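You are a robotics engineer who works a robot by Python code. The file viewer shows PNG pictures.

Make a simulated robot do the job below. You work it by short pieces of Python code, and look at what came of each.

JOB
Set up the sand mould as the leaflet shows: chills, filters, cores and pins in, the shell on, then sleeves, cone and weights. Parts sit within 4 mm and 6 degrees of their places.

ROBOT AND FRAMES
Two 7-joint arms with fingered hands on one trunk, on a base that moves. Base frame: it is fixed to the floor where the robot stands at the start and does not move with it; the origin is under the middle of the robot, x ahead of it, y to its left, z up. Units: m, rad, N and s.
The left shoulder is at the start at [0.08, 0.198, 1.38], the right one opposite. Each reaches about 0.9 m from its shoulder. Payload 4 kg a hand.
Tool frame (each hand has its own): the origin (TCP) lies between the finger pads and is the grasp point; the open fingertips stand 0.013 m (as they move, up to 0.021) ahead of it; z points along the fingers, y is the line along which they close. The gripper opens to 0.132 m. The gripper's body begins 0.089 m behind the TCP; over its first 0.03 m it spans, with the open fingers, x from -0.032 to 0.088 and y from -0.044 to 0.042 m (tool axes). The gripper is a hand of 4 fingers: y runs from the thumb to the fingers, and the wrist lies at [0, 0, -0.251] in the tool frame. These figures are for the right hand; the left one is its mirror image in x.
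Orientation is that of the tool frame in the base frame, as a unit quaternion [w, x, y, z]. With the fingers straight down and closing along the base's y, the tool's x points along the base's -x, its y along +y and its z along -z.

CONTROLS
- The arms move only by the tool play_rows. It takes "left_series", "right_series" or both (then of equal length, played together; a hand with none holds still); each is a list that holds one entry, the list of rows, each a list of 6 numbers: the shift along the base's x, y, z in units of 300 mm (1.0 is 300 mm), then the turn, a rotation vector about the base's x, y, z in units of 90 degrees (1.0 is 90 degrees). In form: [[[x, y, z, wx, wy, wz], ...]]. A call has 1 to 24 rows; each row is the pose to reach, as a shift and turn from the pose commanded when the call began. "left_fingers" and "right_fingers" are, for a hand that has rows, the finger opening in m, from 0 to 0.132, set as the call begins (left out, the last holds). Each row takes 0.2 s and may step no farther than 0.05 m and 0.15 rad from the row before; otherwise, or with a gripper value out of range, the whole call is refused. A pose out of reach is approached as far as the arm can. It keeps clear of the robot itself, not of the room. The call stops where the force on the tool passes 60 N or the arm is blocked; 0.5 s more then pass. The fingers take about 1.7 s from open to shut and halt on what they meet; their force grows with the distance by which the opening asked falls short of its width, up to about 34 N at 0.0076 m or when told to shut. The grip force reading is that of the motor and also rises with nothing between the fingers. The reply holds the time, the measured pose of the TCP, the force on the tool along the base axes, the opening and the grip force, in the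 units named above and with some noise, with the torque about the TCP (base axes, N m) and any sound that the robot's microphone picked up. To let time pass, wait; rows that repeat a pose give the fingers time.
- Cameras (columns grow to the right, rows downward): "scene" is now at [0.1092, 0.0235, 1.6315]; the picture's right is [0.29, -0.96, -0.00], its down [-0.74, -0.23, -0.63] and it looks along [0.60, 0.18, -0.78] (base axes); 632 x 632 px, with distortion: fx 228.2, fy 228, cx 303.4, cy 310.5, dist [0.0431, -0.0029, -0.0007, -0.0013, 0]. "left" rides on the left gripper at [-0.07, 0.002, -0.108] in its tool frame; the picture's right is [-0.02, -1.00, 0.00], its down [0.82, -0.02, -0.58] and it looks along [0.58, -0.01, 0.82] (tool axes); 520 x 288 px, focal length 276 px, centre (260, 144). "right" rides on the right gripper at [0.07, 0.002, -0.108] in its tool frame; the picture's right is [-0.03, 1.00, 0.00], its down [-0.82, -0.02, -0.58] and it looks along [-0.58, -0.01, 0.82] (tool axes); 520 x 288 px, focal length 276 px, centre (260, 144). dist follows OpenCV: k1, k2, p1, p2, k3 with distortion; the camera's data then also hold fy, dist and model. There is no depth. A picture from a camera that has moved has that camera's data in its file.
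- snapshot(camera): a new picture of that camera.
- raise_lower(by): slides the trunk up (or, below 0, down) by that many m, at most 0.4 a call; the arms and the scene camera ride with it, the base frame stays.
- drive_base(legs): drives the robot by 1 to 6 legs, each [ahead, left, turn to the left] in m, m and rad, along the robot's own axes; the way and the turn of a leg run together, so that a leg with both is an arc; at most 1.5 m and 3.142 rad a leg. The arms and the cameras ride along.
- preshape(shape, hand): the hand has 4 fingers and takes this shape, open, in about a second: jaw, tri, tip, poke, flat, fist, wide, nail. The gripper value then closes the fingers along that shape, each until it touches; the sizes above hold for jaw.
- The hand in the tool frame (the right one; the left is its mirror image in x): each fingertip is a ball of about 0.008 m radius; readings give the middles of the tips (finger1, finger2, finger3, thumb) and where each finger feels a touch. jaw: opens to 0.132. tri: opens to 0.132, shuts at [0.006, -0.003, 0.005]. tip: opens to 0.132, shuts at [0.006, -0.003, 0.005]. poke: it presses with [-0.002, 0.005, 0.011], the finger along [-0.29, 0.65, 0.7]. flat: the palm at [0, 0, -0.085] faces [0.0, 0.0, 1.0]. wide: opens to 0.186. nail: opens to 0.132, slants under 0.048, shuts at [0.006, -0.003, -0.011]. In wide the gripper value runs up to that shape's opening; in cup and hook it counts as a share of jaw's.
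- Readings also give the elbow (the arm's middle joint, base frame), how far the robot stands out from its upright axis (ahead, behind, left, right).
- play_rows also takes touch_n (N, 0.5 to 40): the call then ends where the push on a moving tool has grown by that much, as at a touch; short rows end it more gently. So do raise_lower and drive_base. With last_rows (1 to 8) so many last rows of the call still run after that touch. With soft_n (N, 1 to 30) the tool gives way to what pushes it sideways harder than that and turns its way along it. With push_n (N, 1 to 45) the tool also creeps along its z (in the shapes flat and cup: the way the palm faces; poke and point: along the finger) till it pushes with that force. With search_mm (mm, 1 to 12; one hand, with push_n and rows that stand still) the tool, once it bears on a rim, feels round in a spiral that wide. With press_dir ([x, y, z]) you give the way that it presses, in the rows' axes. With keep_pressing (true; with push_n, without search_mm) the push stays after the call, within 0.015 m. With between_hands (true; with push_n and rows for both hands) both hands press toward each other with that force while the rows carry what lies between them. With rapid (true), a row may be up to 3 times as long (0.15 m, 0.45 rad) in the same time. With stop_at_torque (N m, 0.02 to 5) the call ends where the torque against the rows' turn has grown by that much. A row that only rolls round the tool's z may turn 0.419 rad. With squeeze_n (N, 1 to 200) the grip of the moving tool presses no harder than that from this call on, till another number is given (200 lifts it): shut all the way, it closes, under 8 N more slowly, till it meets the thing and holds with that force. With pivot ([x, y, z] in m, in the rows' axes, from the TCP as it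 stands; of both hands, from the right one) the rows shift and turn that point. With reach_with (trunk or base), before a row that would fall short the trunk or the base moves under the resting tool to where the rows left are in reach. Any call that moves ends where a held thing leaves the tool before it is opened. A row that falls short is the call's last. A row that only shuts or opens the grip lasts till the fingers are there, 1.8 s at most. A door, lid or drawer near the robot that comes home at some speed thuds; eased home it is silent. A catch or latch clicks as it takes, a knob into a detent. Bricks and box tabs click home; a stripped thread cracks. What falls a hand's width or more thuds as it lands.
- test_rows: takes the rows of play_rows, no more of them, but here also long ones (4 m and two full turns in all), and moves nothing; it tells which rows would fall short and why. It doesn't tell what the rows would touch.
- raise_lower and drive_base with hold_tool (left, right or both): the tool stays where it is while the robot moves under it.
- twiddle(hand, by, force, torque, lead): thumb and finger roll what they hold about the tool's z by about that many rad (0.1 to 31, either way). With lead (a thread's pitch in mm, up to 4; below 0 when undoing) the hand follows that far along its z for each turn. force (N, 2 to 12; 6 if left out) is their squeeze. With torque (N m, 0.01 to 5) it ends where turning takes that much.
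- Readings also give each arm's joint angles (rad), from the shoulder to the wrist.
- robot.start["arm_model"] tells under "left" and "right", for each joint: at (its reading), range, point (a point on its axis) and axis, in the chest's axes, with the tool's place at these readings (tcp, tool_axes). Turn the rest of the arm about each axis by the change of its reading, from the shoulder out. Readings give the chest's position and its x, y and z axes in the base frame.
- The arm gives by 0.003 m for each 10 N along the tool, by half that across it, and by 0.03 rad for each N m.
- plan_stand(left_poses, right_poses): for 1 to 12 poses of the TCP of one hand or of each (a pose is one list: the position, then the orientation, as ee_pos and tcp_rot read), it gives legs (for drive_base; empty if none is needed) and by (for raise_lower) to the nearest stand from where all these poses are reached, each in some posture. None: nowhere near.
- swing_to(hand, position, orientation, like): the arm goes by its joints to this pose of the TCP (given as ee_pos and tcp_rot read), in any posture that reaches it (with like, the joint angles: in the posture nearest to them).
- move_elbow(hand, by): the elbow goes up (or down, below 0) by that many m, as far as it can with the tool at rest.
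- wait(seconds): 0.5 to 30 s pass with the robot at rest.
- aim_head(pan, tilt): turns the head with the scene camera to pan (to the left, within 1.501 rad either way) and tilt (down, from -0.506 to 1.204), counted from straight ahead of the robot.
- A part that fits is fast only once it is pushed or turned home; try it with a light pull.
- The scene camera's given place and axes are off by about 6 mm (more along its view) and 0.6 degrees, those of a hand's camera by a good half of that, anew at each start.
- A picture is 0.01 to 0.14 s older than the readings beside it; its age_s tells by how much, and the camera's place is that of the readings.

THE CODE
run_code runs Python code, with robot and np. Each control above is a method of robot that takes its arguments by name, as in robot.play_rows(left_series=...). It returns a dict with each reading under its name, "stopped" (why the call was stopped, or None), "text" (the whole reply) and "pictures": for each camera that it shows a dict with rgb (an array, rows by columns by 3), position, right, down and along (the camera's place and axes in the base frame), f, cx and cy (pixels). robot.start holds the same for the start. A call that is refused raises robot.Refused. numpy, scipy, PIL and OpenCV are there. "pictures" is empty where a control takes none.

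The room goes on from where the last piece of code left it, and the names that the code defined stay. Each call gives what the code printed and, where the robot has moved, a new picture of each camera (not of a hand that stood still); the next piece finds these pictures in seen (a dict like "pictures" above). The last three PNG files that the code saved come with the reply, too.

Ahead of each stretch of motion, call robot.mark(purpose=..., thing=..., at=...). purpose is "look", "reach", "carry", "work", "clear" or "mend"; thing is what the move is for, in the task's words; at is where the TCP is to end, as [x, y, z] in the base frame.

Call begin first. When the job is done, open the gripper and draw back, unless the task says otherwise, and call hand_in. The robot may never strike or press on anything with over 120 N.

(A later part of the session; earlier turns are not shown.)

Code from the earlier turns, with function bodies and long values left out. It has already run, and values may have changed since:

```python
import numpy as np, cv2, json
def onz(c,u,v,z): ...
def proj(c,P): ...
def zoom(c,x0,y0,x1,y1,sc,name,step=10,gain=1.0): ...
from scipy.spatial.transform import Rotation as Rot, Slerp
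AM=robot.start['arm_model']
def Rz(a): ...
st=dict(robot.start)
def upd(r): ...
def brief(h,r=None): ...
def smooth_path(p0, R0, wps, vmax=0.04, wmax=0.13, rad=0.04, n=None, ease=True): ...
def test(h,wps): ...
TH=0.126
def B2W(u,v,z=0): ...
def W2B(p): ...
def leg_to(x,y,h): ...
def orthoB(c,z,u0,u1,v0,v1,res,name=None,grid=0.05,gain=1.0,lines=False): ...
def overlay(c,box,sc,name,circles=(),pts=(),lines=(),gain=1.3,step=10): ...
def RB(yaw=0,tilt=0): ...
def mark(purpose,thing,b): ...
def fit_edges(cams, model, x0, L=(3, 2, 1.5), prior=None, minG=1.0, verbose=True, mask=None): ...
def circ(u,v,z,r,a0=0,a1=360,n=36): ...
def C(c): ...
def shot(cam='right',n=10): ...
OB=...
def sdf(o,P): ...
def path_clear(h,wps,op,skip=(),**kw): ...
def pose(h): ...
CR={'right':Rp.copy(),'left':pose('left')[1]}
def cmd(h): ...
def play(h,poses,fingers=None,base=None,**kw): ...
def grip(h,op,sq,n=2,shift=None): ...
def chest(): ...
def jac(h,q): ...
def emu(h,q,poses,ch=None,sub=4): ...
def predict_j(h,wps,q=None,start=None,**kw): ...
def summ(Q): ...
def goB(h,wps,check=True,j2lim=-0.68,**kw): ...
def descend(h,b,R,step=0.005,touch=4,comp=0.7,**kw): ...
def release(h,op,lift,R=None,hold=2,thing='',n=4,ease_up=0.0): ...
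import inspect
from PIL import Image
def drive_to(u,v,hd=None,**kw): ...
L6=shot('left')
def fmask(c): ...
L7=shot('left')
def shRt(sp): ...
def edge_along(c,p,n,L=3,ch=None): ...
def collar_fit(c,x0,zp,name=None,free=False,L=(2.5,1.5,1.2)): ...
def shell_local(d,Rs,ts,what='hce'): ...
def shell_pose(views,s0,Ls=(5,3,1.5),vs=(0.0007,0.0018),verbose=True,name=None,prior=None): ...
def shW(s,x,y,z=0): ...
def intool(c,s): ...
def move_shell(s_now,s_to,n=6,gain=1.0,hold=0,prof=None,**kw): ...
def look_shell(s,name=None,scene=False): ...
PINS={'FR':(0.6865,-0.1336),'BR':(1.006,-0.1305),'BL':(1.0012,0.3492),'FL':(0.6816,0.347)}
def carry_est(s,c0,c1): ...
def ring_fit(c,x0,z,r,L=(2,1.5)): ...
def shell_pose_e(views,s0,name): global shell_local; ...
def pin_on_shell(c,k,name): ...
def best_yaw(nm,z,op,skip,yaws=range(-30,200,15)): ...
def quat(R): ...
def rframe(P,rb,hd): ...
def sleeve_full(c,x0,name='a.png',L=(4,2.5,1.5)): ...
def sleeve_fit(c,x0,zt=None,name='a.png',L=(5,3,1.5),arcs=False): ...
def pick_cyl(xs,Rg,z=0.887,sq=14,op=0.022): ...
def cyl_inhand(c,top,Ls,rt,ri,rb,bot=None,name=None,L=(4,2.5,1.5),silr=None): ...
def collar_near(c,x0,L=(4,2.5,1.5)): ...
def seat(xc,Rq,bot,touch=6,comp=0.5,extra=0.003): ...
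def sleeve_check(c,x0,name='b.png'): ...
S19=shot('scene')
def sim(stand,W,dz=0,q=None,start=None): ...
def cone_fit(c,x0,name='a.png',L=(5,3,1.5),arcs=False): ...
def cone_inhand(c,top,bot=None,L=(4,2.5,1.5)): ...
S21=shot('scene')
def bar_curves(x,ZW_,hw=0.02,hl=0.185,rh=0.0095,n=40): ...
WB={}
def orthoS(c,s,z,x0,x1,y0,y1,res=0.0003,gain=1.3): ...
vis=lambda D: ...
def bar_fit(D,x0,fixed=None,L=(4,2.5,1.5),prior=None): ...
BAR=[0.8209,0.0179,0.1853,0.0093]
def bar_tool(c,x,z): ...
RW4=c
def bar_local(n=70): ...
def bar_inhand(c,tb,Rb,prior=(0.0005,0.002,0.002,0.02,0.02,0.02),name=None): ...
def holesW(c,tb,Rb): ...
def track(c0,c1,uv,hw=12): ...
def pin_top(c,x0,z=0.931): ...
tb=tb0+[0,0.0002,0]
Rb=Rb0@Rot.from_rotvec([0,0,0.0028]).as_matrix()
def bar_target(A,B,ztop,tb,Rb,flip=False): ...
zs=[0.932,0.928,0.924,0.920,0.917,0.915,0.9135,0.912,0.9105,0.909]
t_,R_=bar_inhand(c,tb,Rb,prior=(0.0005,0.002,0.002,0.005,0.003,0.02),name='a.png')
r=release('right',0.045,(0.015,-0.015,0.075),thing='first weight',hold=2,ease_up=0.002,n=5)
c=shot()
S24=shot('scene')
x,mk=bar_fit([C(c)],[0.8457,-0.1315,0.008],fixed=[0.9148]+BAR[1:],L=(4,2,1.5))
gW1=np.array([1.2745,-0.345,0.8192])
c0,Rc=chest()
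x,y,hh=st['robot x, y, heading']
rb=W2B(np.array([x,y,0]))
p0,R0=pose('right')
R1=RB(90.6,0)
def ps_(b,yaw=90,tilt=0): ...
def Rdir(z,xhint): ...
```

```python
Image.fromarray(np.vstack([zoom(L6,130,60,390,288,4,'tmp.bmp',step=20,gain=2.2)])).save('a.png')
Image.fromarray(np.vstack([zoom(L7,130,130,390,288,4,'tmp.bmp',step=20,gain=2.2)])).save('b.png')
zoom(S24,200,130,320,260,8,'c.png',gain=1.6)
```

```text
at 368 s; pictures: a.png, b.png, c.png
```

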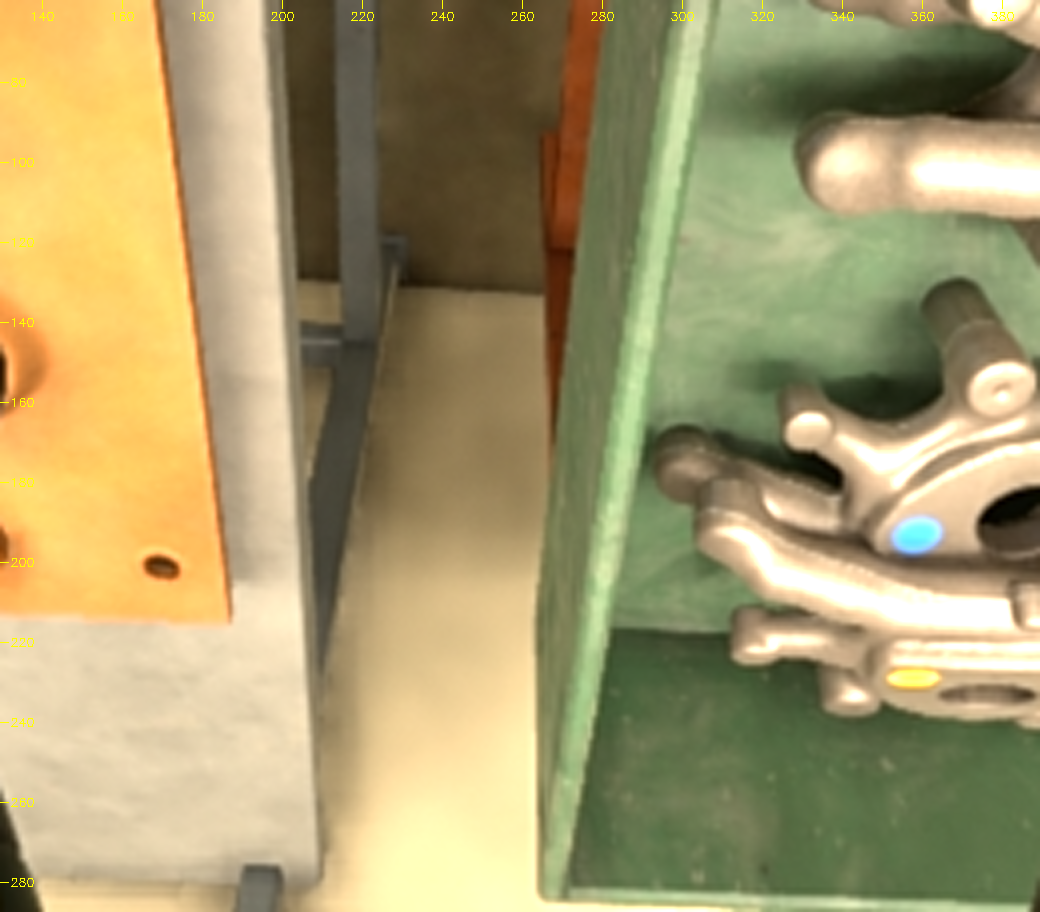

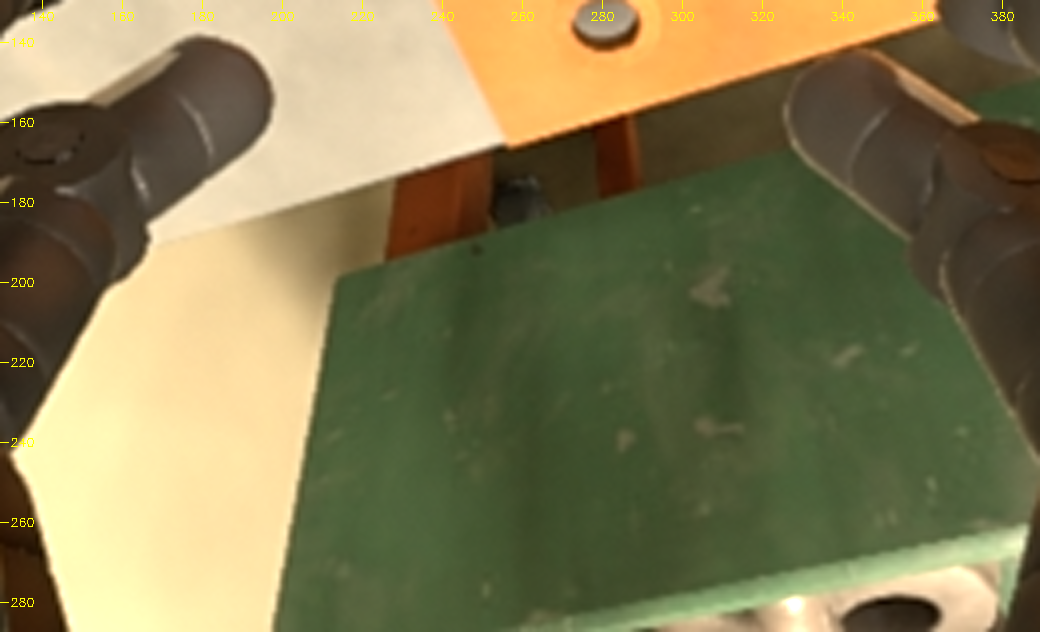

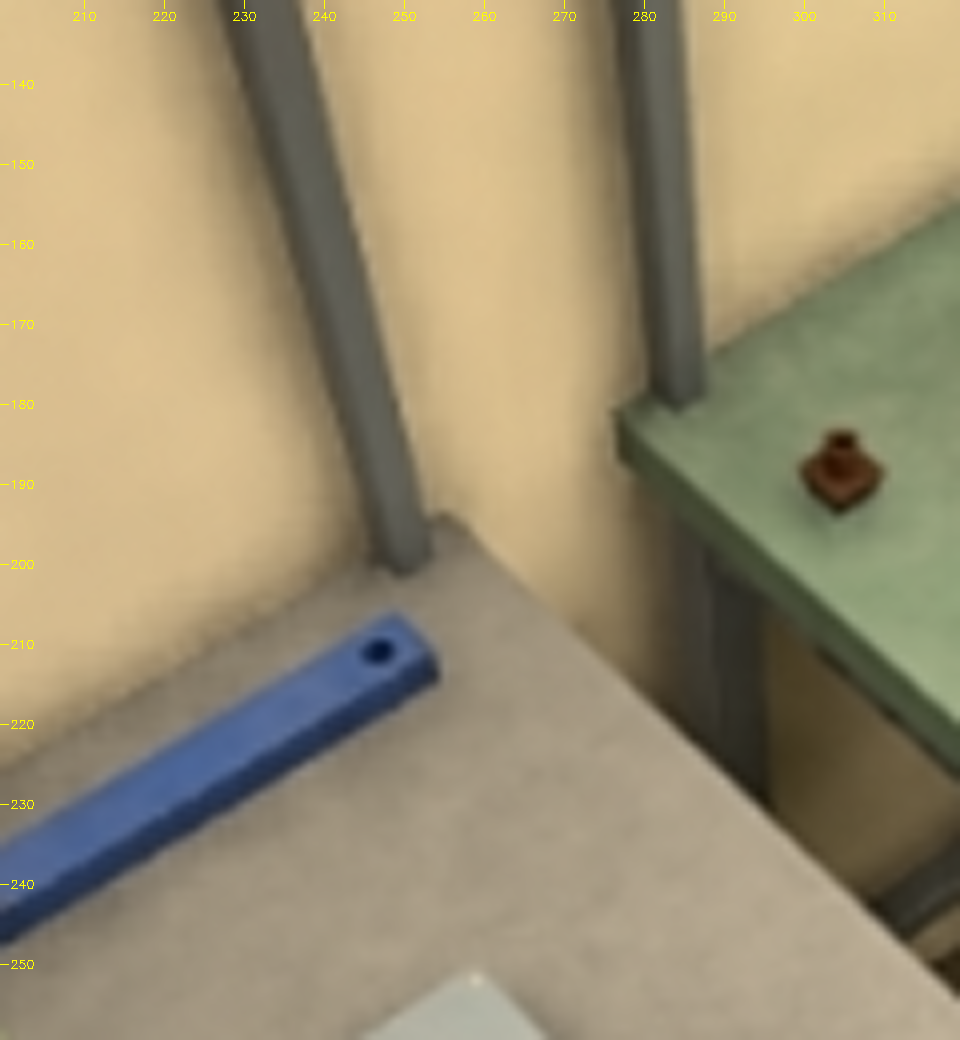

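```python
d=C(L6); print('wall',W2B(onz(d,240,131.3,0)),W2B(onz(d,264,133,0)),W2B(onz(d,206,129.8,0)),'bench rear',W2B(onz(d,170,279.5,0.801)))
d=C(S24); print('bench rear',W2B(onz(d,255,193.7,0.801)),W2B(onz(d,220,214,0.801)),'post',W2B(onz(d,250,201.3,0.801)),W2B(onz(d,246.3,199.5,0.801)))
d=C(S24); print('leaflet stand corner',W2B(onz(C(S21),181,283,0.801)))
def sim2(stand,hd,W,start,dz=0,q=None):
    Q_=Rz(np.radians(hd)); ch=(B2W(stand[0],stand[1],0)+Q_@(c0-B2W(rb[0],rb[1],0))+[0,0,dz],Q_@Rc)
    ps=smooth_path(B2W(*start[0]),start[1],[(B2W(*w[0]),w[1]) for w in W],n=30)
    Q=emu('right',q,ps,ch); print('   ',summ(Q)); return Q[-1]
Wp=[((0.90,-0.3,1.0),RB(140,0)),((0.925,-0.52,0.97),RB(68,0))]
qa=sim(rb,Wp)
def rideB(b,st0,st1,hd): return np.r_[np.array(st1)+Rz(np.radians(hd))[:2,:2]@(np.array(b[:2])-st0[:2]),b[2]]
for stand,hd in (((0.565,-0.2),25),((0.575,-0.2),22)):
  for dz in (0,-0.04):
    b1=rideB(Wp[-1][0],rb,stand,hd); print(stand,hd,dz,b1)
    sim2(stand,hd,[(gW1+[0,0,0.08+dz],R1),(gW1,R1)],(b1+[0,0,dz],RB(68+hd,0)),dz=dz,q=qa)
```

```text
wall [1.3457 1.0328 0.    ] [1.3464 1.1588 0.    ] [1.3504 0.856  0.    ] bench rear [1.3397 0.8814 0.801 ]
bench rear [ 1.3561 -0.6016  0.801 ] [ 1.3555 -0.4132  0.801 ] post [ 1.3331 -0.5574  0.801 ] [ 1.3524 -0.5507  0.801 ]
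leaflet stand corner [ 1.1991 -0.1071  0.801 ]
    j2min -0.52 j3 1.09..1.54 j4min 0.94 |j5|max 2.09 |j6|max 2.73 j7 -2.06..-1.17 end [ 0.4  -0.13  1.09  1.05  1.98  2.71 -1.17]
(0.565, -0.2) 25 0 [ 1.1494 -0.3259  0.97  ]
    j2min -0.11 j3 0.15..1.07 j4min 0.65 |j5|max 2.59 |j6|max 2.70 j7 -1.16..-0.57 end [ 0.44  0.68  0.15  0.65  2.59  1.78 -0.57]
(0.565, -0.2) 25 -0.04 [ 1.1494 -0.3259  0.97  ]
    j2min -0.11 j3 0.27..1.08 j4min 0.73 |j5|max 2.50 |j6|max 2.70 j7 -1.16..-0.66 end [ 0.44  0.6   0.27  0.73  2.5   1.96 -0.66]
(0.575, -0.2) 22 0 [ 1.152  -0.3563  0.97  ]
    j2min -0.11 j3 0.16..1.07 j4min 0.67 |j5|max 2.59 |j6|max 2.70 j7 -1.16..-0.56 end [ 0.38  0.66  0.16  0.67  2.59  1.79 -0.56]
(0.575, -0.2) 22 -0.04 [ 1.152  -0.3563  0.97  ]
    j2min -0.11 j3 0.28..1.07 j4min 0.74 |j5|max 2.50 |j6|max 2.70 j7 -1.16..-0.65 end [ 0.38  0.59  0.28  0.74  2.5   1.97 -0.65]
at 368 s; pictures: none, as the robot has not moved
```

```python
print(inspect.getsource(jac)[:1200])
def jpts(h,q):
    M=AM[h]; pts=np.array(M['point'],float); ax=np.array(M['axis'],float); T=np.array(M['tcp'],float); at=np.array(M['at'])
    for i in range(7):
        Q=Rot.from_rotvec(ax[i]*(q[i]-at[i])).as_matrix(); o=pts[i].copy()
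        pts[i+1:]=(pts[i+1:]-o)@Q.T+o; ax[i+1:]=ax[i+1:]@Q.T; T=Q@(T-o)+o
    return pts,ax,T
for nm,q,hd in (('t227',[0.391,0.168,0.941,0.785,2.211,2.433,-2.023],0),('W1',[0.44,0.68,0.15,0.65,2.59,1.78,-0.57],25),('now',st['right_joint angles'],0)):
    P,A,T=jpts('right',q); Q=Rz(np.radians(hd)); print(nm); print(np.round((P[3:]-T)@Q.T,3)); print(np.round(A[4:]@Q.T,2))
print(st['stands out'])
```

```text
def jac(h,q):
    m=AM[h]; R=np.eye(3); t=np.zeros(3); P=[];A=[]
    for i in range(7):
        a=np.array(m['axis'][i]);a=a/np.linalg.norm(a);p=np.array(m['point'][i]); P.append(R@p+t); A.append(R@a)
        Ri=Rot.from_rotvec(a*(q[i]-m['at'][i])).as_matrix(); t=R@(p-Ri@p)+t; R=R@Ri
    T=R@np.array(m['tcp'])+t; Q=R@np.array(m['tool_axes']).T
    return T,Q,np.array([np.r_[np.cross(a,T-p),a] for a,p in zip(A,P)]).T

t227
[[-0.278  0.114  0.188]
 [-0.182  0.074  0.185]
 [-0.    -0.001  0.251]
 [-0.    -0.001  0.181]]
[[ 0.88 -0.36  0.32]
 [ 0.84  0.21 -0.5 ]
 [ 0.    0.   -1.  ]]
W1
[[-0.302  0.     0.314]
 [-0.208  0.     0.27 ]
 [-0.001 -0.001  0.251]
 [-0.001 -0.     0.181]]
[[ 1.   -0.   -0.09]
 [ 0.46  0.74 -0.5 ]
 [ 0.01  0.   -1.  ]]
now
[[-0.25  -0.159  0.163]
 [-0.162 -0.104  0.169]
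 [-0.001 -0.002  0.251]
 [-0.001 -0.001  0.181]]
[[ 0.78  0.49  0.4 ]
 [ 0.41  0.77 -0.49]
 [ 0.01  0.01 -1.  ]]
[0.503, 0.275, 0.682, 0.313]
at 368 s; pictures: none, as the robot has not moved
```

```python
mark('reach','second weight',gW1)
Wp=[((0.915,-0.28,1.0),RB(145,0)),((0.925,-0.52,0.97),RB(68,0))]
goB('right',Wp,vmax=0.035,wmax=0.14,rad=0.06)
r=drive_to(0.565,-0.2,TH+np.radians(25)); brief('right'); print(W2B(pose('right')[0]),st['stands out']); print(r['text'][-300:])
```

```text
pred j2min -0.45 j3 1.10..1.51 j4min 0.93 |j5|max 2.08 |j6|max 2.72 j7 -2.05..-1.17 end [ 0.4  -0.13  1.1   1.05  1.99  2.71 -1.17]
right t 371.6 p [ 0.9822 -0.4006  0.9701] z [-0.005   0.0025 -1.    ] yaw 74.9 F [0.1, -1.1, 0.2] T [-0.02, -0.01, 0.03] w 0.0436 gf 0.2 stop None
  bench [ 0.9241 -0.5209  0.9701] aim [ 0.925 -0.52   0.97 ] q [0.401, -0.143, 1.124, 1.035, 1.979, 2.719, -1.176]
  robot bench [ 0.5685 -0.198 ] heading 0.565 stop None
right t 373.8 p [ 1.1824 -0.1826  0.97  ] z [-0.0062 -0.0024 -0.9999] yaw 100.0 F [0.3, 0.1, 0.7] T [-0.05, 0.02, 0.02] w 0.0436 gf 0.0 stop None
[ 1.1501 -0.3297  0.97  ] [0.546, 0.275, 0.681, 0.454]
[-0.764, 0.076]
robot x, y, heading: [0.5889, -0.125, 0.565]
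stands out: [0.546, 0.275, 0.681, 0.454]
chest position: [0.592, -0.1233, 1.3553]
chest axes: [[0.8464, 0.5325, -0.0024], [-0.5325, 0.8464, -0.0004], [0.0018, 0.0016, 1.0]]
head pan, tilt: [-0.7, 1.19]
stops so far: 2, the hardest at 105 N
at 374 s; pictures: scene, right, left
```

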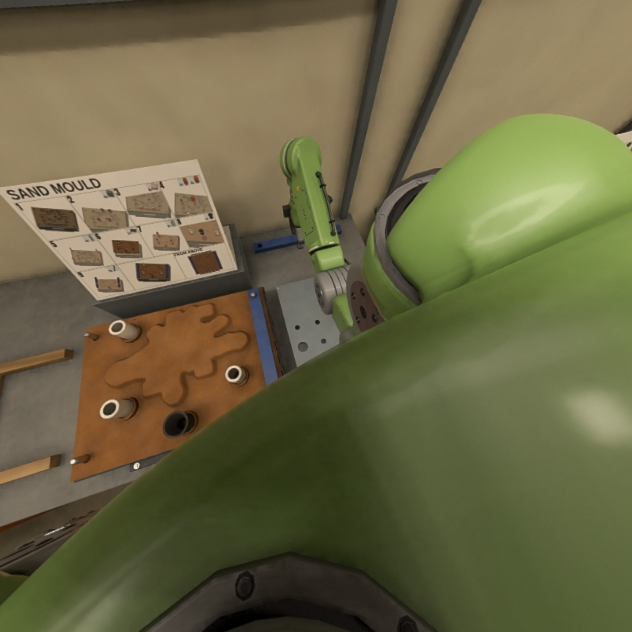

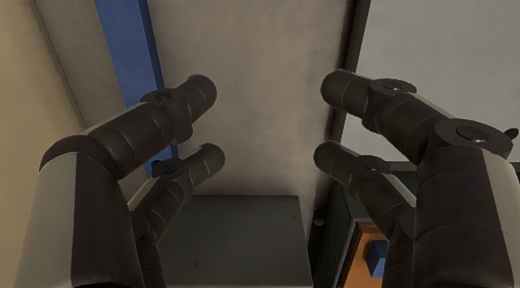

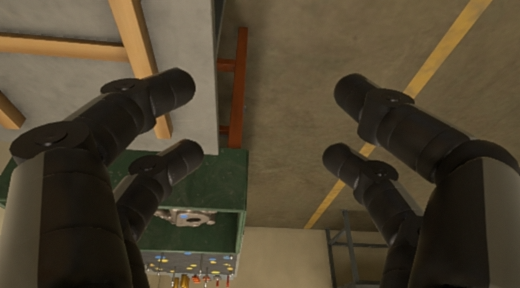

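```python
c=shot(); RX0=c; d=C(c)
print('bench rear',W2B(onz(d,38,10,0.801)),W2B(onz(d,80,128,0.801)))
m=fmask(c)
def bar_fit_m(cs,x0,fixed,L=(4,2.5,1.5),prior=None):
    D=[C(c) for c in cs]; xx=np.r_[x0[:3],fixed]
    KEEP=[[((a-d['position'])@np.array(d['along']))>0.06 for a in bar_curves(xx,*fixed,n=70)] for d in D]
    mk=lambda x,i:[a[k] for a,k in zip(bar_curves(x,*fixed,n=70),KEEP[i]) if k.sum()>2]
    x=fit_edges(D,mk,x0[:3],L=L,prior=prior,mask=lambda i,uv:fmask(cs[i])[int(uv[1]),int(uv[0])] and not (cs[i]['f32'][int(uv[1]),int(uv[0]),2]>1.3*cs[i]['f32'][int(uv[1]),int(uv[0]),0]+10)); return x,mk
x,mk=bar_fit_m([c],[1.2745,-0.345,1.5808],BAR,prior=[0.005,0.001,0.01]); print(x); xV=x
overlay(d,(0,0,520,288),2,'b.png',lines=mk(x,0),gain=1.5,step=0)
def Rlean(ya,lean): return Rz(TH+ya-np.pi/2)@Rot.from_rotvec([0,-np.radians(lean),0]).as_matrix()@Rz(-TH)@RB(90,0)
Rg=Rlean(xV[2],3); print(W2B(Rg[:,2]),W2B(Rg[:,0]))
g=np.array([xV[0],xV[1]+0.006,0.8185])
if abs(xV[0]-1.2745)<0.003:
    goB('right',[(g+[-0.02,0,0.085],Rg),(g+[0,0,0.04],Rg)],vmax=0.018,rad=0.03,fingers=0.048)
    c=shot(); RX1=c; x,mk=bar_fit([C(c)],xV,fixed=BAR); print(x,'tcp',W2B(c['tp']),st['stands out']); xV=x
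    overlay(C(c),(0,0,520,288),2,'a.png',lines=mk(x,0),gain=1.5,step=0)
```

```text
bench rear [ 1.3541 -0.3486  0.801 ] [ 1.3602 -0.2235  0.801 ]
  n 47 med|res| 0.08 out 0
[ 1.2728 -0.3449  1.5844]
[ 0.0523  0.0007 -0.9986] [ 0.0136 -0.9999 -0.    ]
  pred j2min -0.10 j3 0.34..1.06 j4min 0.82 |j5|max 2.51 |j6|max 2.68 j7 -1.14..-0.64 end [ 0.43  0.49  0.34  0.82  2.51  1.95 -0.64]
right t 376.5 p [ 1.3052 -0.1789  0.8586] z [ 0.0535  0.0097 -0.9985] yaw 98.2 F [0.2, 0.8, 0.1] T [0.03, -0.01, 0.0] w 0.0469 gf 0.1 stop None
  bench [ 1.2723 -0.3415  0.8586] aim [ 1.2728 -0.3389  0.8585] q [0.433, 0.471, 0.389, 0.791, 2.517, 1.944, -0.646]
  n 120 med|res| 0.13 out 0
[ 1.2733 -0.3442  1.583 ] tcp [ 1.2723 -0.3415  0.8586] [0.649, 0.275, 0.681, 0.513]
at 377 s; pictures: scene, right, b.png, a.png
```

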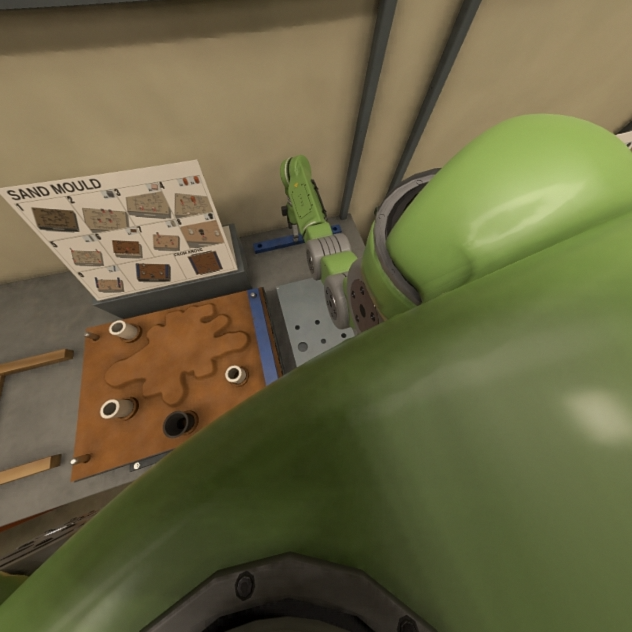

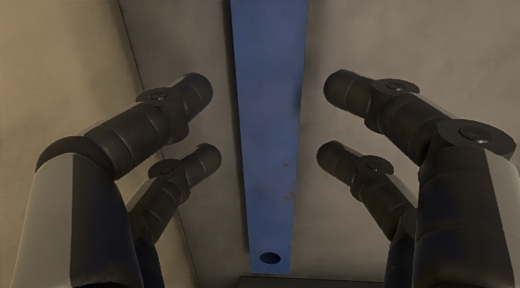

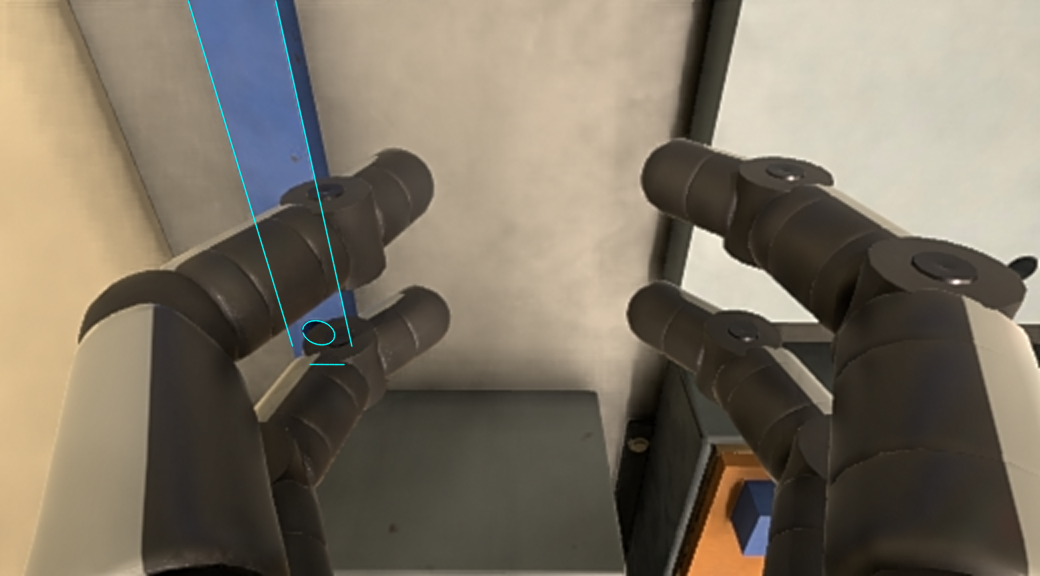

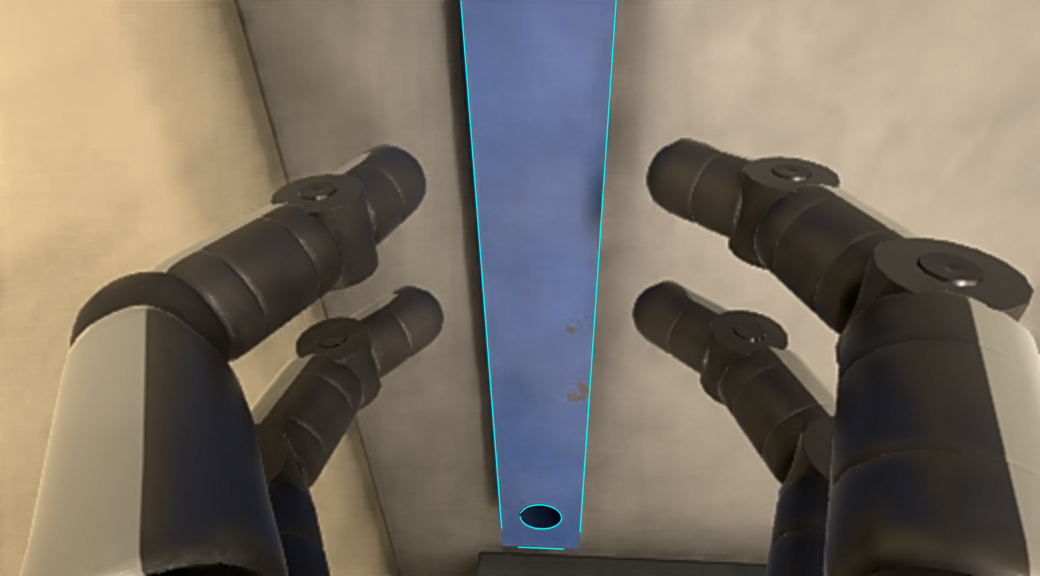

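```python
Rg=Rlean(xV[2],3); g=np.array([xV[0]-0.0002,xV[1]+0.006,0.8183])
r=descend('right',g,Rg,step=0.005,touch=4,comp=0.35)
c=shot(); RX2=c; x,mk=bar_fit([C(c)],xV[:3],fixed=BAR,prior=[0.002,0.0005,0.01]); print(x,'tcp',W2B(c['tp']))
if not r['stopped']:
    grip('right',0.022,200,n=3)
    c=shot(); RX3=c; x,mk=bar_fit([C(c)],xV[:3],fixed=BAR,prior=[0.002,0.0005,0.01]); print(x,'tcp',W2B(c['tp'])); xV3=x
    overlay(C(c),(0,0,520,288),2,'a.png',lines=mk(x,0),gain=1.5,step=0)
    # rust marks give the lengthwise place of the bar in the hand
    for uv in ((289,196),(287,164)):
        P=onz(C(RX1),*uv,BAR[0]); print(uv,proj(C(RX3),P))
```

```text
track err mm [-0.8 -2.4 -0.2]
right t 378.9 p [ 1.3053 -0.1764  0.8177] z [ 0.0528  0.0123 -0.9985] yaw 97.6 F [-0.2, 0.2, -0.2] T [0.02, -0.03, 0.0] w 0.0469 gf 0.1 stop None
  at [ 1.2728 -0.339   0.8177] aim [ 1.2731 -0.3382  0.8183]
  n 73 med|res| 0.14 out 0
[ 1.274  -0.3442  1.5826] tcp [ 1.2728 -0.339   0.8177]
right t 380.1 p [ 1.3055 -0.1763  0.8171] z [ 0.052   0.0106 -0.9986] yaw 97.8 F [3.5, 1.0, 0.4] T [-0.02, 0.04, 0.05] w 0.0326 gf 34.1 stop None
  tips [[0.0184, 0.022, 0.0046], [-0.0179, 0.0214, 0.0047], [-0.0182, -0.0232, 0.0043], [0.0192, -0.0231, 0.0041]] touch [[0.018, 0.0171, 0.0045], [-0.0181, 0.0178, 0.004], [-0.0174, -0.0186, 0.0039], [0.0192, -0.0181, 0.0042]]
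  n 73 med|res| 0.26 out 1
[ 1.2735 -0.3442  1.5833] tcp [ 1.273  -0.339   0.8171]
(289, 196) [[293.0349 243.6622]]
(287, 164) [[290.6919 209.619 ]]
at 380 s; pictures: scene, right, a.png
```

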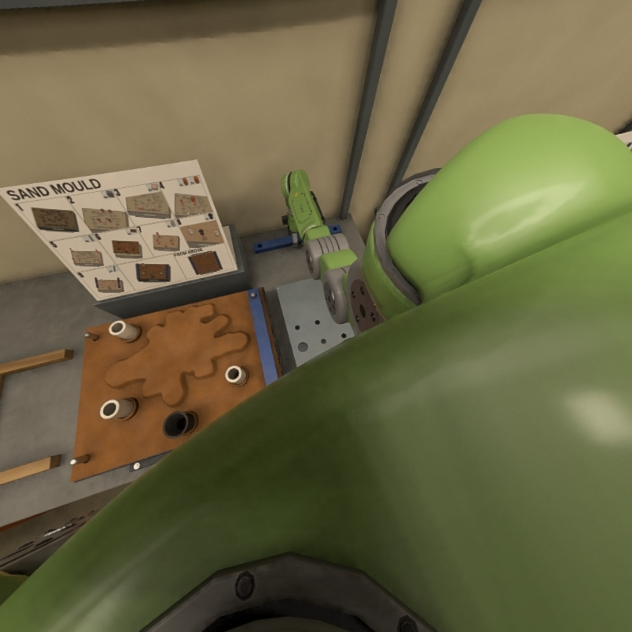

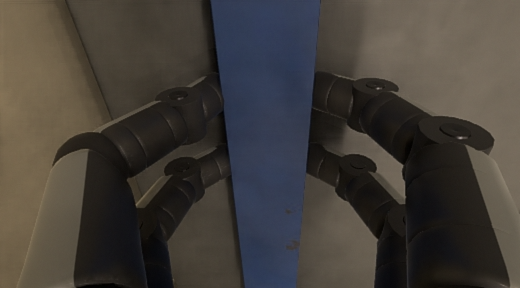

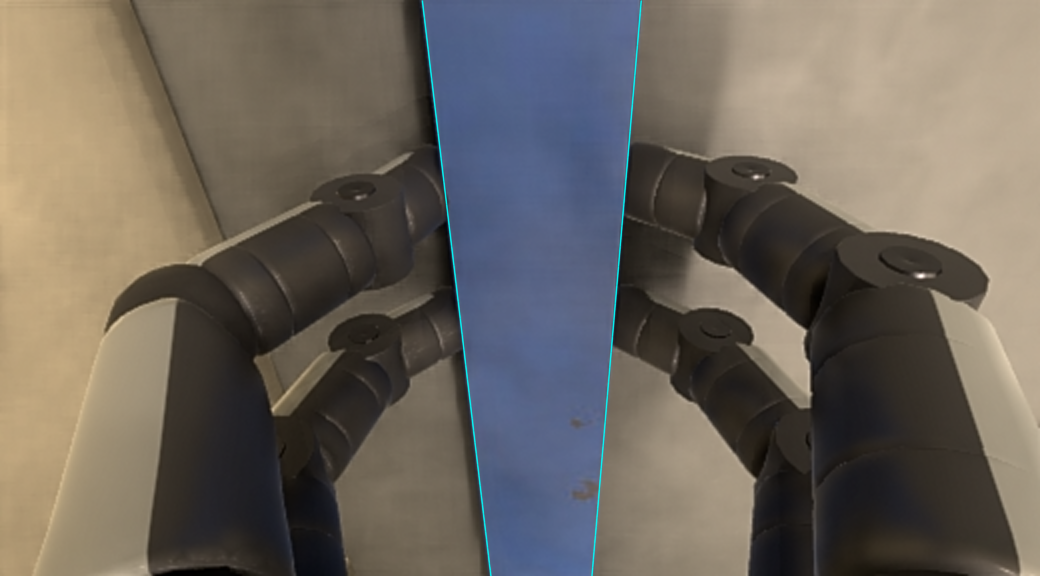

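```python
mark('carry','second weight onto the left pins',(0.836,0.348,0.912))
def orth_match(c0,c1,z0,z1,ctr):
    o=[orthoB(C(c),z,ctr[0]-0.016,ctr[0]+0.016,ctr[1]-h,ctr[1]+h,0.0002,grid=0).astype(np.float32) for c,z,h in ((c0,z0,0.03),(c1,z1,0.04))]
    g=[(lambda a:a-cv2.GaussianBlur(a,(0,0),12))(a[...,0]-a[...,2]) for a in o]
    m=cv2.matchTemplate(g[1],g[0][10:-10],cv2.TM_CCOEFF_NORMED); i=np.unravel_index(m.argmax(),m.shape); return -(i[0]-10)*0.2,-(i[1]-50)*0.2,m.max()
ctr=W2B(onz(C(RX1),288,180,BAR[0])); ctr[0]=xV[0]; mm=orth_match(RX1,RX3,BAR[0],BAR[0],ctr); print('marks shift mm (u,v)',mm)
xV3b=xV3.copy(); xV3b[1]+=0.5*mm[1]/1000
tb0,Rb0=bar_tool(RX3,xV3b,BAR[0]); print(tb0)
r=upd(robot.raise_lower(by=0.072)); brief('right'); print(r['stopped'])
c=shot(); RX4=c; print(track(RX3,c,(282,228),hw=22)); t_,R_=bar_inhand(c,tb0,Rb0,prior=(0.0005,0.002,0.001,0.01,0.01,0.02),name='a.png'); print(holesW(c,t_,R_))
c0,Rc=chest(); x,y,hh=st['robot x, y, heading']; rb=W2B(np.array([x,y,0])); p0,R0=pose('right')
Rc1=Rz(np.radians(55))@Rg
W=[((1.235,-0.345,0.945),Rz(np.radians(4))@Rg),((1.128,-0.36,1.03),Rc1)]
q=sim(rb,W)
```

```text
marks shift mm (u,v) (np.float64(0.0), np.float64(1.2000000000000002), np.float32(0.93777114))
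[ 0.0046 -0.0006 -0.0038]
right t 381.6 p [ 1.3053 -0.1768  0.8892] z [ 0.048   0.0116 -0.9988] yaw 97.8 F [0.9, -0.1, -19.3] T [0.11, 0.07, 0.01] w 0.0327 gf 34.4 stop None
None
((np.float64(-0.40000000000000036), np.float64(-0.5999999999999996)), 0.64)
  n 71 med|res| 0.17 out 2
  bar shift mm/mrad [ -0.    0.4   0.4   0.2 -14.8  -3. ]
[array([ 1.2714, -0.1841,  0.8952]), array([ 1.2742, -0.504 ,  0.8899])]
    j2min -0.33 j3 0.31..1.24 j4min 0.77 |j5|max 2.57 |j6|max 2.57 j7 -2.06..-0.59 end [ 0.5  -0.33  1.24  1.08  2.15  2.57 -2.06]
at 382 s; pictures: scene, right, left, a.png
```

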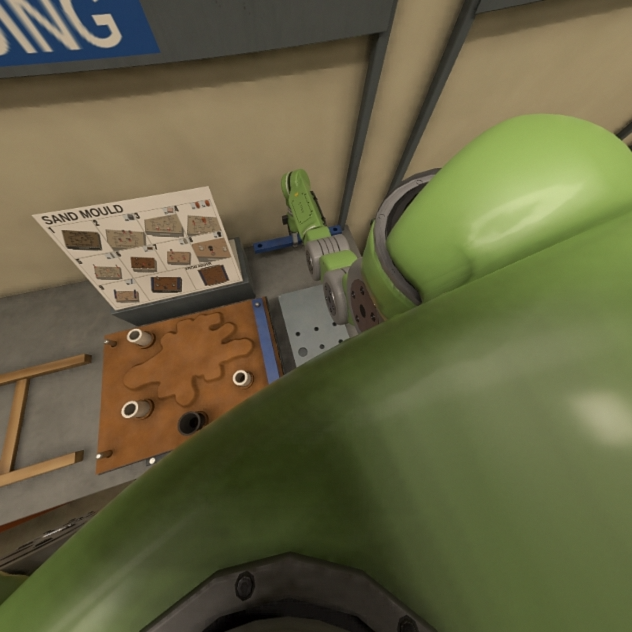

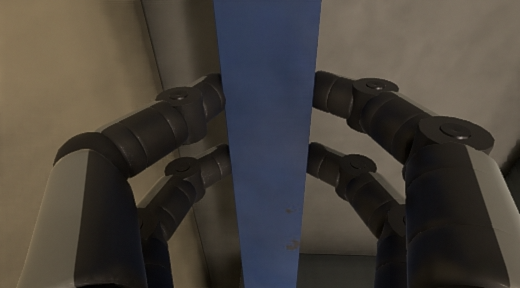

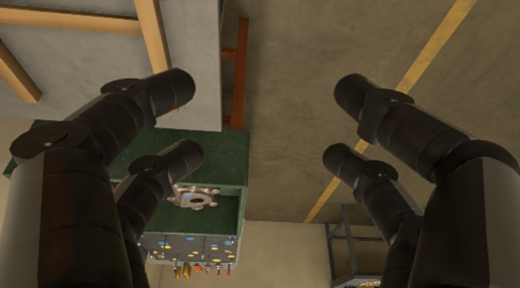

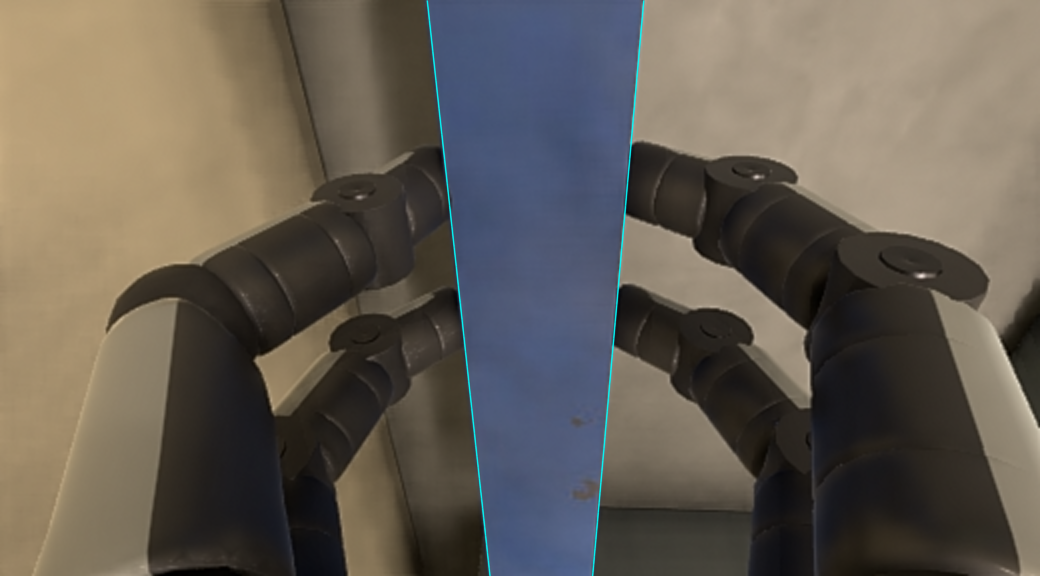

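```python
goB('right',W,vmax=0.024,wmax=0.1,rad=0.04)
c=shot(); print(track(RX3,c,(282,228),hw=22))
x0,y0,h0=st['robot x, y, heading']
A_=B2W(0.449,-0.16,0); l1=leg_to(A_[0],A_[1],TH); l2=[0.0,0.48,0.0]; print(l1)
r=upd(robot.drive_base(legs=[l1,l2]))
for h in ('left','right'): CR[h]=pose(h)[1]
x,y,hh=st['robot x, y, heading']; rb=W2B(np.array([x,y,0])); print(rb,hh,r['stopped']); brief('right'); print(W2B(pose('right')[0]))
c=shot(); RX5=c; S25=shot('scene'); print(track(RX3,c,(282,228),hw=22)); t_,R_=bar_inhand(c,tb0,Rb0,prior=(0.0005,0.002,0.001,0.01,0.01,0.02),name='a.png'); print(holesW(c,t_,R_))
```

```text
pred j2min -0.33 j3 0.33..1.24 j4min 0.80 |j5|max 2.55 |j6|max 2.57 j7 -2.06..-0.61 end [ 0.5  -0.33  1.24  1.08  2.15  2.57 -2.06]
right t 384.8 p [ 1.1656 -0.2168  1.0323] z [ 0.0219  0.0453 -0.9988] yaw 153.0 F [-0.1, 0.1, -19.3] T [0.1, 0.12, 0.01] w 0.0323 gf 34.1 stop None
  bench [ 1.1292 -0.3616  1.0323] aim [ 1.128 -0.36   1.03 ] q [0.506, -0.323, 1.237, 1.073, 2.152, 2.569, -2.063]
((np.float64(-0.7999999999999998), np.float64(-1.7999999999999998)), 0.25)
[-0.10921911413888351, 0.0637319768857876, -0.43899999999999995]
[0.4507 0.3194 0.    ] 0.126 None
right t 389.4 p [0.8892 0.0447 1.029 ] z [ 0.0381  0.0332 -0.9988] yaw 128.0 F [0.0, -0.4, -20.0] T [0.08, 0.09, 0.01] w 0.0323 gf 33.7 stop None
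[ 0.8877 -0.0674  1.029 ]
((np.float64(-0.20000000000000018), np.float64(-1.7999999999999998)), 0.56)
  n 71 med|res| 0.11 out 1
  bar shift mm/mrad [ -0.    0.4   0.9   0.2 -18.3  -5.2]
[array([0.8088, 0.0664, 1.0347]), array([ 0.9715, -0.2091,  1.0291])]
at 389 s; pictures: scene, right, left, a.png
```

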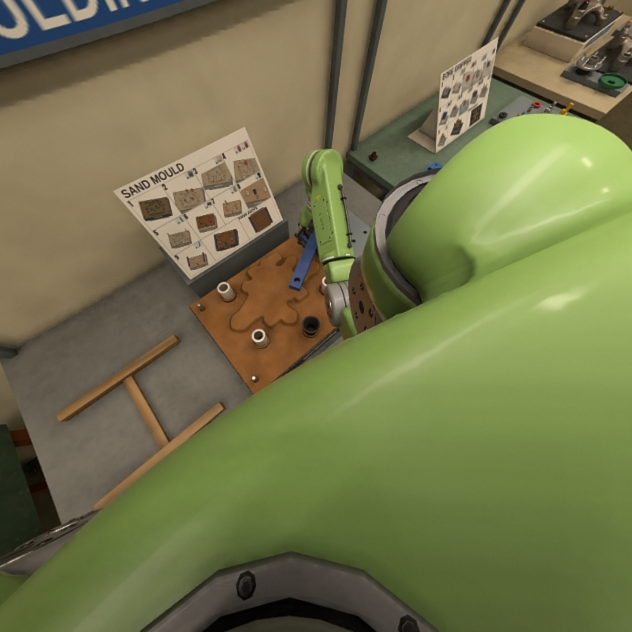

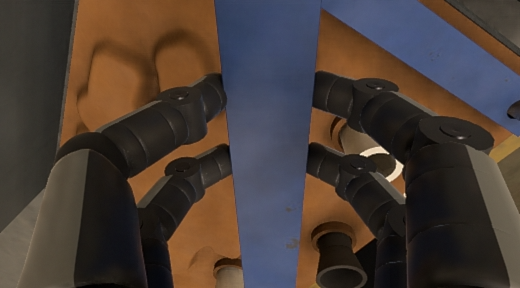

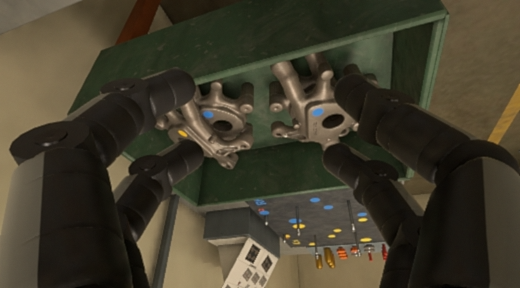

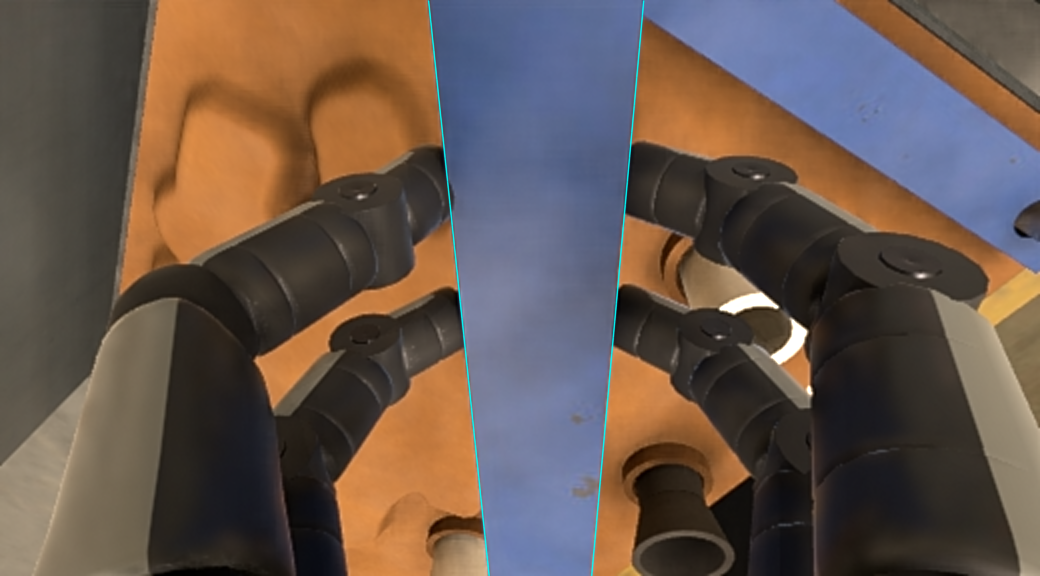

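```python
tb=t_.copy(); Rb=Rb0@Rot.from_rotvec([0,-0.008,-0.0052]).as_matrix()
Hs=holesW(RX5,tb,Rb); h=Hs[0]
xs_=fit_edges([C(S25)],lambda x,i:[circ(x[0],x[1],h[2],0.0093,0,345,24)],h[:2],L=(1.5,1.2)); print('hole hand',h,'scene',xs_)
for k in ('FL','BL'): print(k,PINS[k],[np.round(pin_top(s,PINS[k]),4) for s in (S19,S24,S25)])
tA=np.array([0.6812,0.3473]); tB=np.array([1.001,0.3498])
g,Rq=bar_target(tA,tB,0.931+0.009+0.02,tb,Rb,flip=True); print(g,W2B(Rq[:,2]),W2B(Rq[:,0]))
Rm=lambda a:Rz(np.radians(a))@Rq
W=[((0.90,0.10,1.035),Rm(-35)),((0.865,0.30,1.03),Rm(-5)),(g+[0,0,0.045],Rq),(g,Rq)]
def bar_clear(W):
    best={}; pts=np.array([(a,b,-z) for a in np.linspace(-0.185,0.185,38) for b in (-0.018,0.018) for z in (0,0.02)])
    for p,R in smooth_path(*pose('right'),[(B2W(*w[0]),w[1]) for w in W],n=60,rad=0.04):
        Bp=np.array([W2B(w) for w in (pts@Rb.T+tb)@R.T+p])
        for k in ('sR','sLF','sLR','cone'): best[k]=min(best.get(k,9),float(sdf(OB[k],Bp).min()))
        best['leaflet']=min(best.get('leaflet',9),float((1.10+(Bp[:,2]-0.93)*0.54-Bp[:,0]).min()))
    return {k:round(v*1000) for k,v in best.items()}
print(bar_clear(W),path_clear('right',W,0.034,rad=0.04)); print(summ(predict_j('right',W)))
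```

```text
n 24 med|res| 0.08 out 0
hole hand [0.8088 0.0665 1.0331] scene [0.8104 0.0652]
FL (0.6816, 0.347) [array([0.6802, 0.3466]), array([0.6727, 0.3435]), array([0.6804, 0.3467])]
BL (1.0012, 0.3492) [array([0.9978, 0.3484]), array([0.9961, 0.3457]), array([0.9987, 0.3489])]
[0.8365 0.3485 0.957 ] [ 0.004   0.053  -0.9986] [0.9999 0.0109 0.0045]
{'sR': 74, 'sLF': 50, 'sLR': 52, 'cone': 72, 'leaflet': 78} [('sLF', 37.5), ('mould', 46.1), ('sR', 84.6), ('sLR', 87.8)]
j2min -0.53 j3 0.98..1.33 j4min 1.08 |j5|max 2.33 |j6|max 2.60 j7 -2.10..-1.81 end [-0.62 -0.35  0.98  1.23  2.33  2.32 -1.81]
at 389 s; pictures: none, as the robot has not moved
```

```python
goB('right',W,vmax=0.026,wmax=0.1,rad=0.04)
c=shot(); RX6=c; t_,R_=bar_inhand(c,tb,Rb,prior=(0.0005,0.002,0.0005,0.005,0.003,0.02),name='a.png'); Hs=holesW(c,t_,R_); print(Hs,tA,tB,W2B(cmd('right')[0]))
S26=shot('scene'); h=min(Hs,key=lambda a:a[0])
xs_=fit_edges([C(S26)],lambda x,i:[circ(x[0],x[1],h[2],0.0093,0,345,24)],h[:2],L=(1.2,1.0)); print('hole hand',h,'scene',xs_)
uv=proj(C(S26),B2W(0.70,0.347,0.94))[0]; overlay(C(S26),(uv[0]-35,uv[1]-40,uv[0]+35,uv[1]+20),12,'b.png',lines=[circ(*h,0.0093),circ(0.6804,0.3467,0.931,0.0049)],gain=1.5)
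```

```text
pred j2min -0.53 j3 0.98..1.33 j4min 1.09 |j5|max 2.33 |j6|max 2.60 j7 -2.10..-1.81 end [-0.62 -0.34  0.98  1.23  2.33  2.32 -1.81]
right t 393.7 p [0.7859 0.451  0.956 ] z [-0.0045  0.0524 -0.9986] yaw -172.5 F [0.0, 0.4, -19.6] T [-0.03, 0.12, -0.04] w 0.0323 gf 33.9 stop None
  bench [0.8364 0.3486 0.956 ] aim [0.8365 0.3485 0.957 ] q [-0.611, -0.365, 0.993, 1.239, 2.334, 2.316, -1.806]
  n 72 med|res| 0.18 out 7
  bar shift mm/mrad [-0.  -0.5 -1.5 -0.1  4.7  4. ]
[array([0.681 , 0.3482, 0.9601]), array([1.001 , 0.3499, 0.9609])] [0.6812 0.3473] [1.001  0.3498] [0.8364 0.3484 0.9572]
  n 24 med|res| 0.08 out 0
hole hand [0.681  0.3482 0.9601] scene [0.6825 0.3471]
at 394 s; pictures: scene, right, left, a.png, b.png
```

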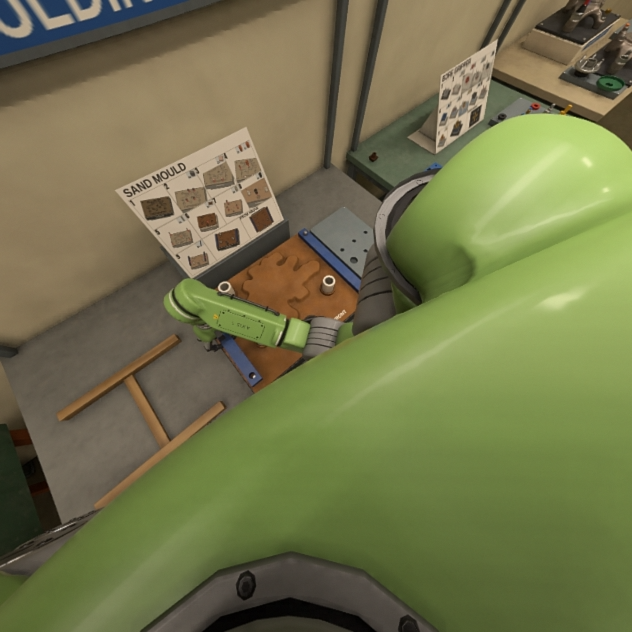

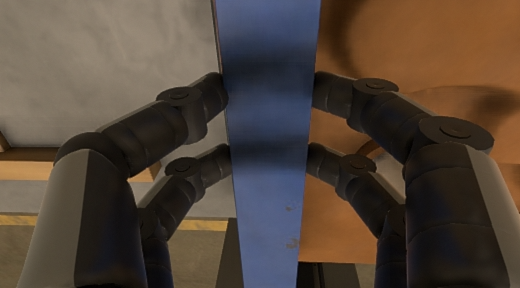

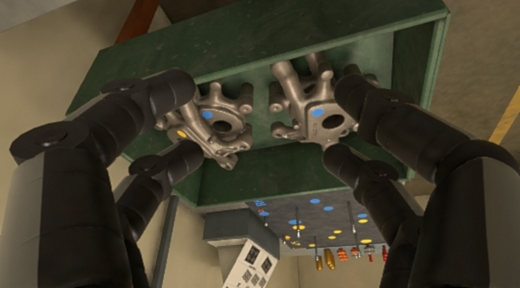

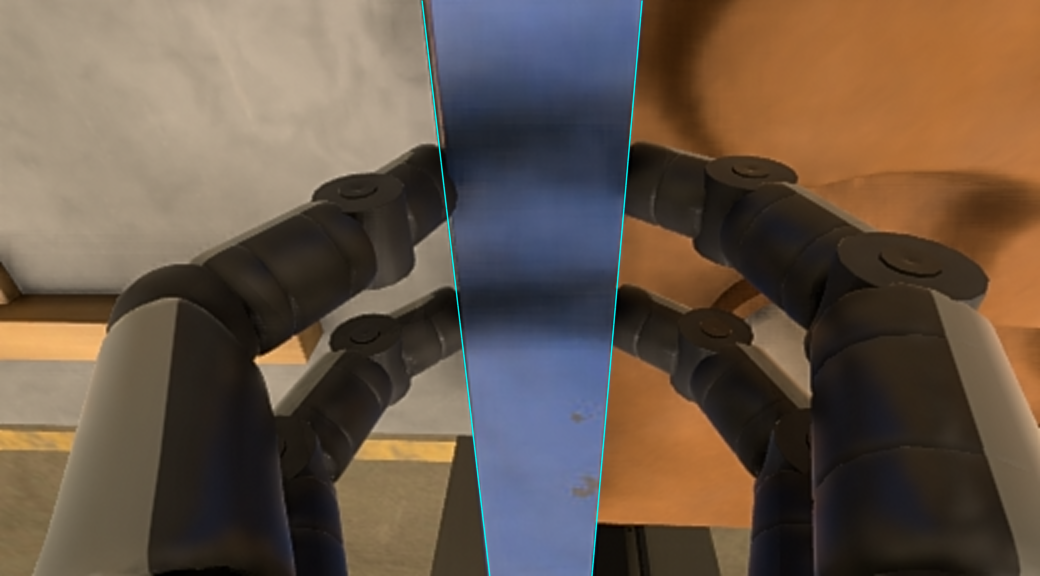

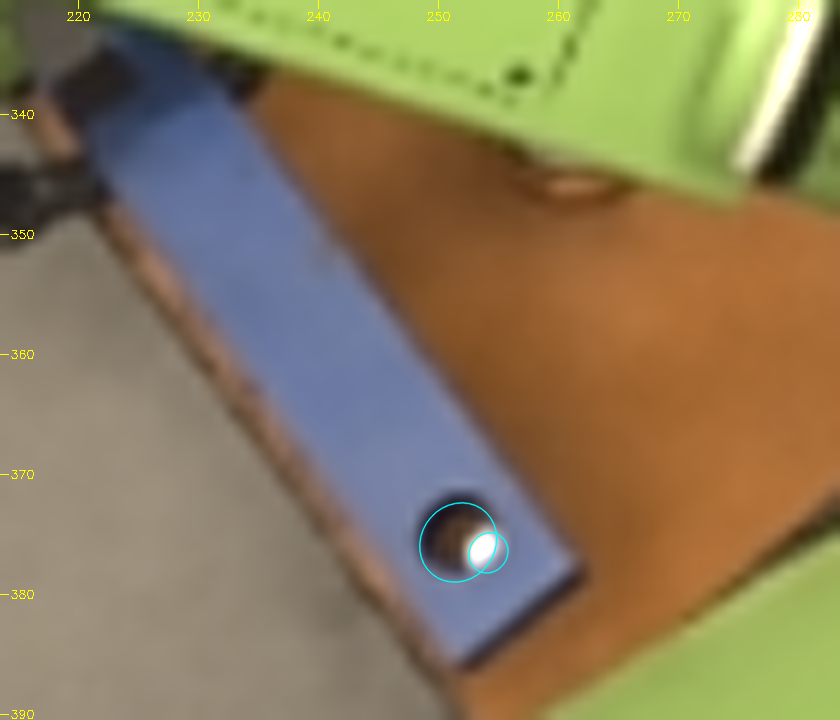

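```python
g1=g+[-0.001,0,-0.021]
r=descend('right',g1,Rq,step=0.003,touch=4,comp=0.4)
c=shot(); Hs=holesW(c,tb,Rb); print(Hs)
S26=shot('scene'); h=min(Hs,key=lambda a:a[0])
uv=proj(C(S26),B2W(0.70,0.347,0.94))[0]; overlay(C(S26),(uv[0]-35,uv[1]-40,uv[0]+35,uv[1]+20),12,'b.png',lines=[circ(*h,0.0093)],gain=1.5)
```

```text
track err mm [-0.   0.2 -1.3]
right t 396.0 p [0.7847 0.4488 0.9353] z [-0.001   0.0506 -0.9988] yaw -172.0 F [0.3, -0.1, -19.4] T [-0.01, 0.11, 0.02] w 0.0323 gf 34.1 stop None
  at [0.8349 0.3466 0.9353] aim [0.8355 0.3485 0.936 ]
[array([0.6794, 0.3451, 0.938 ]), array([0.9994, 0.3483, 0.9385])]
at 396 s; pictures: scene, right, b.png
```

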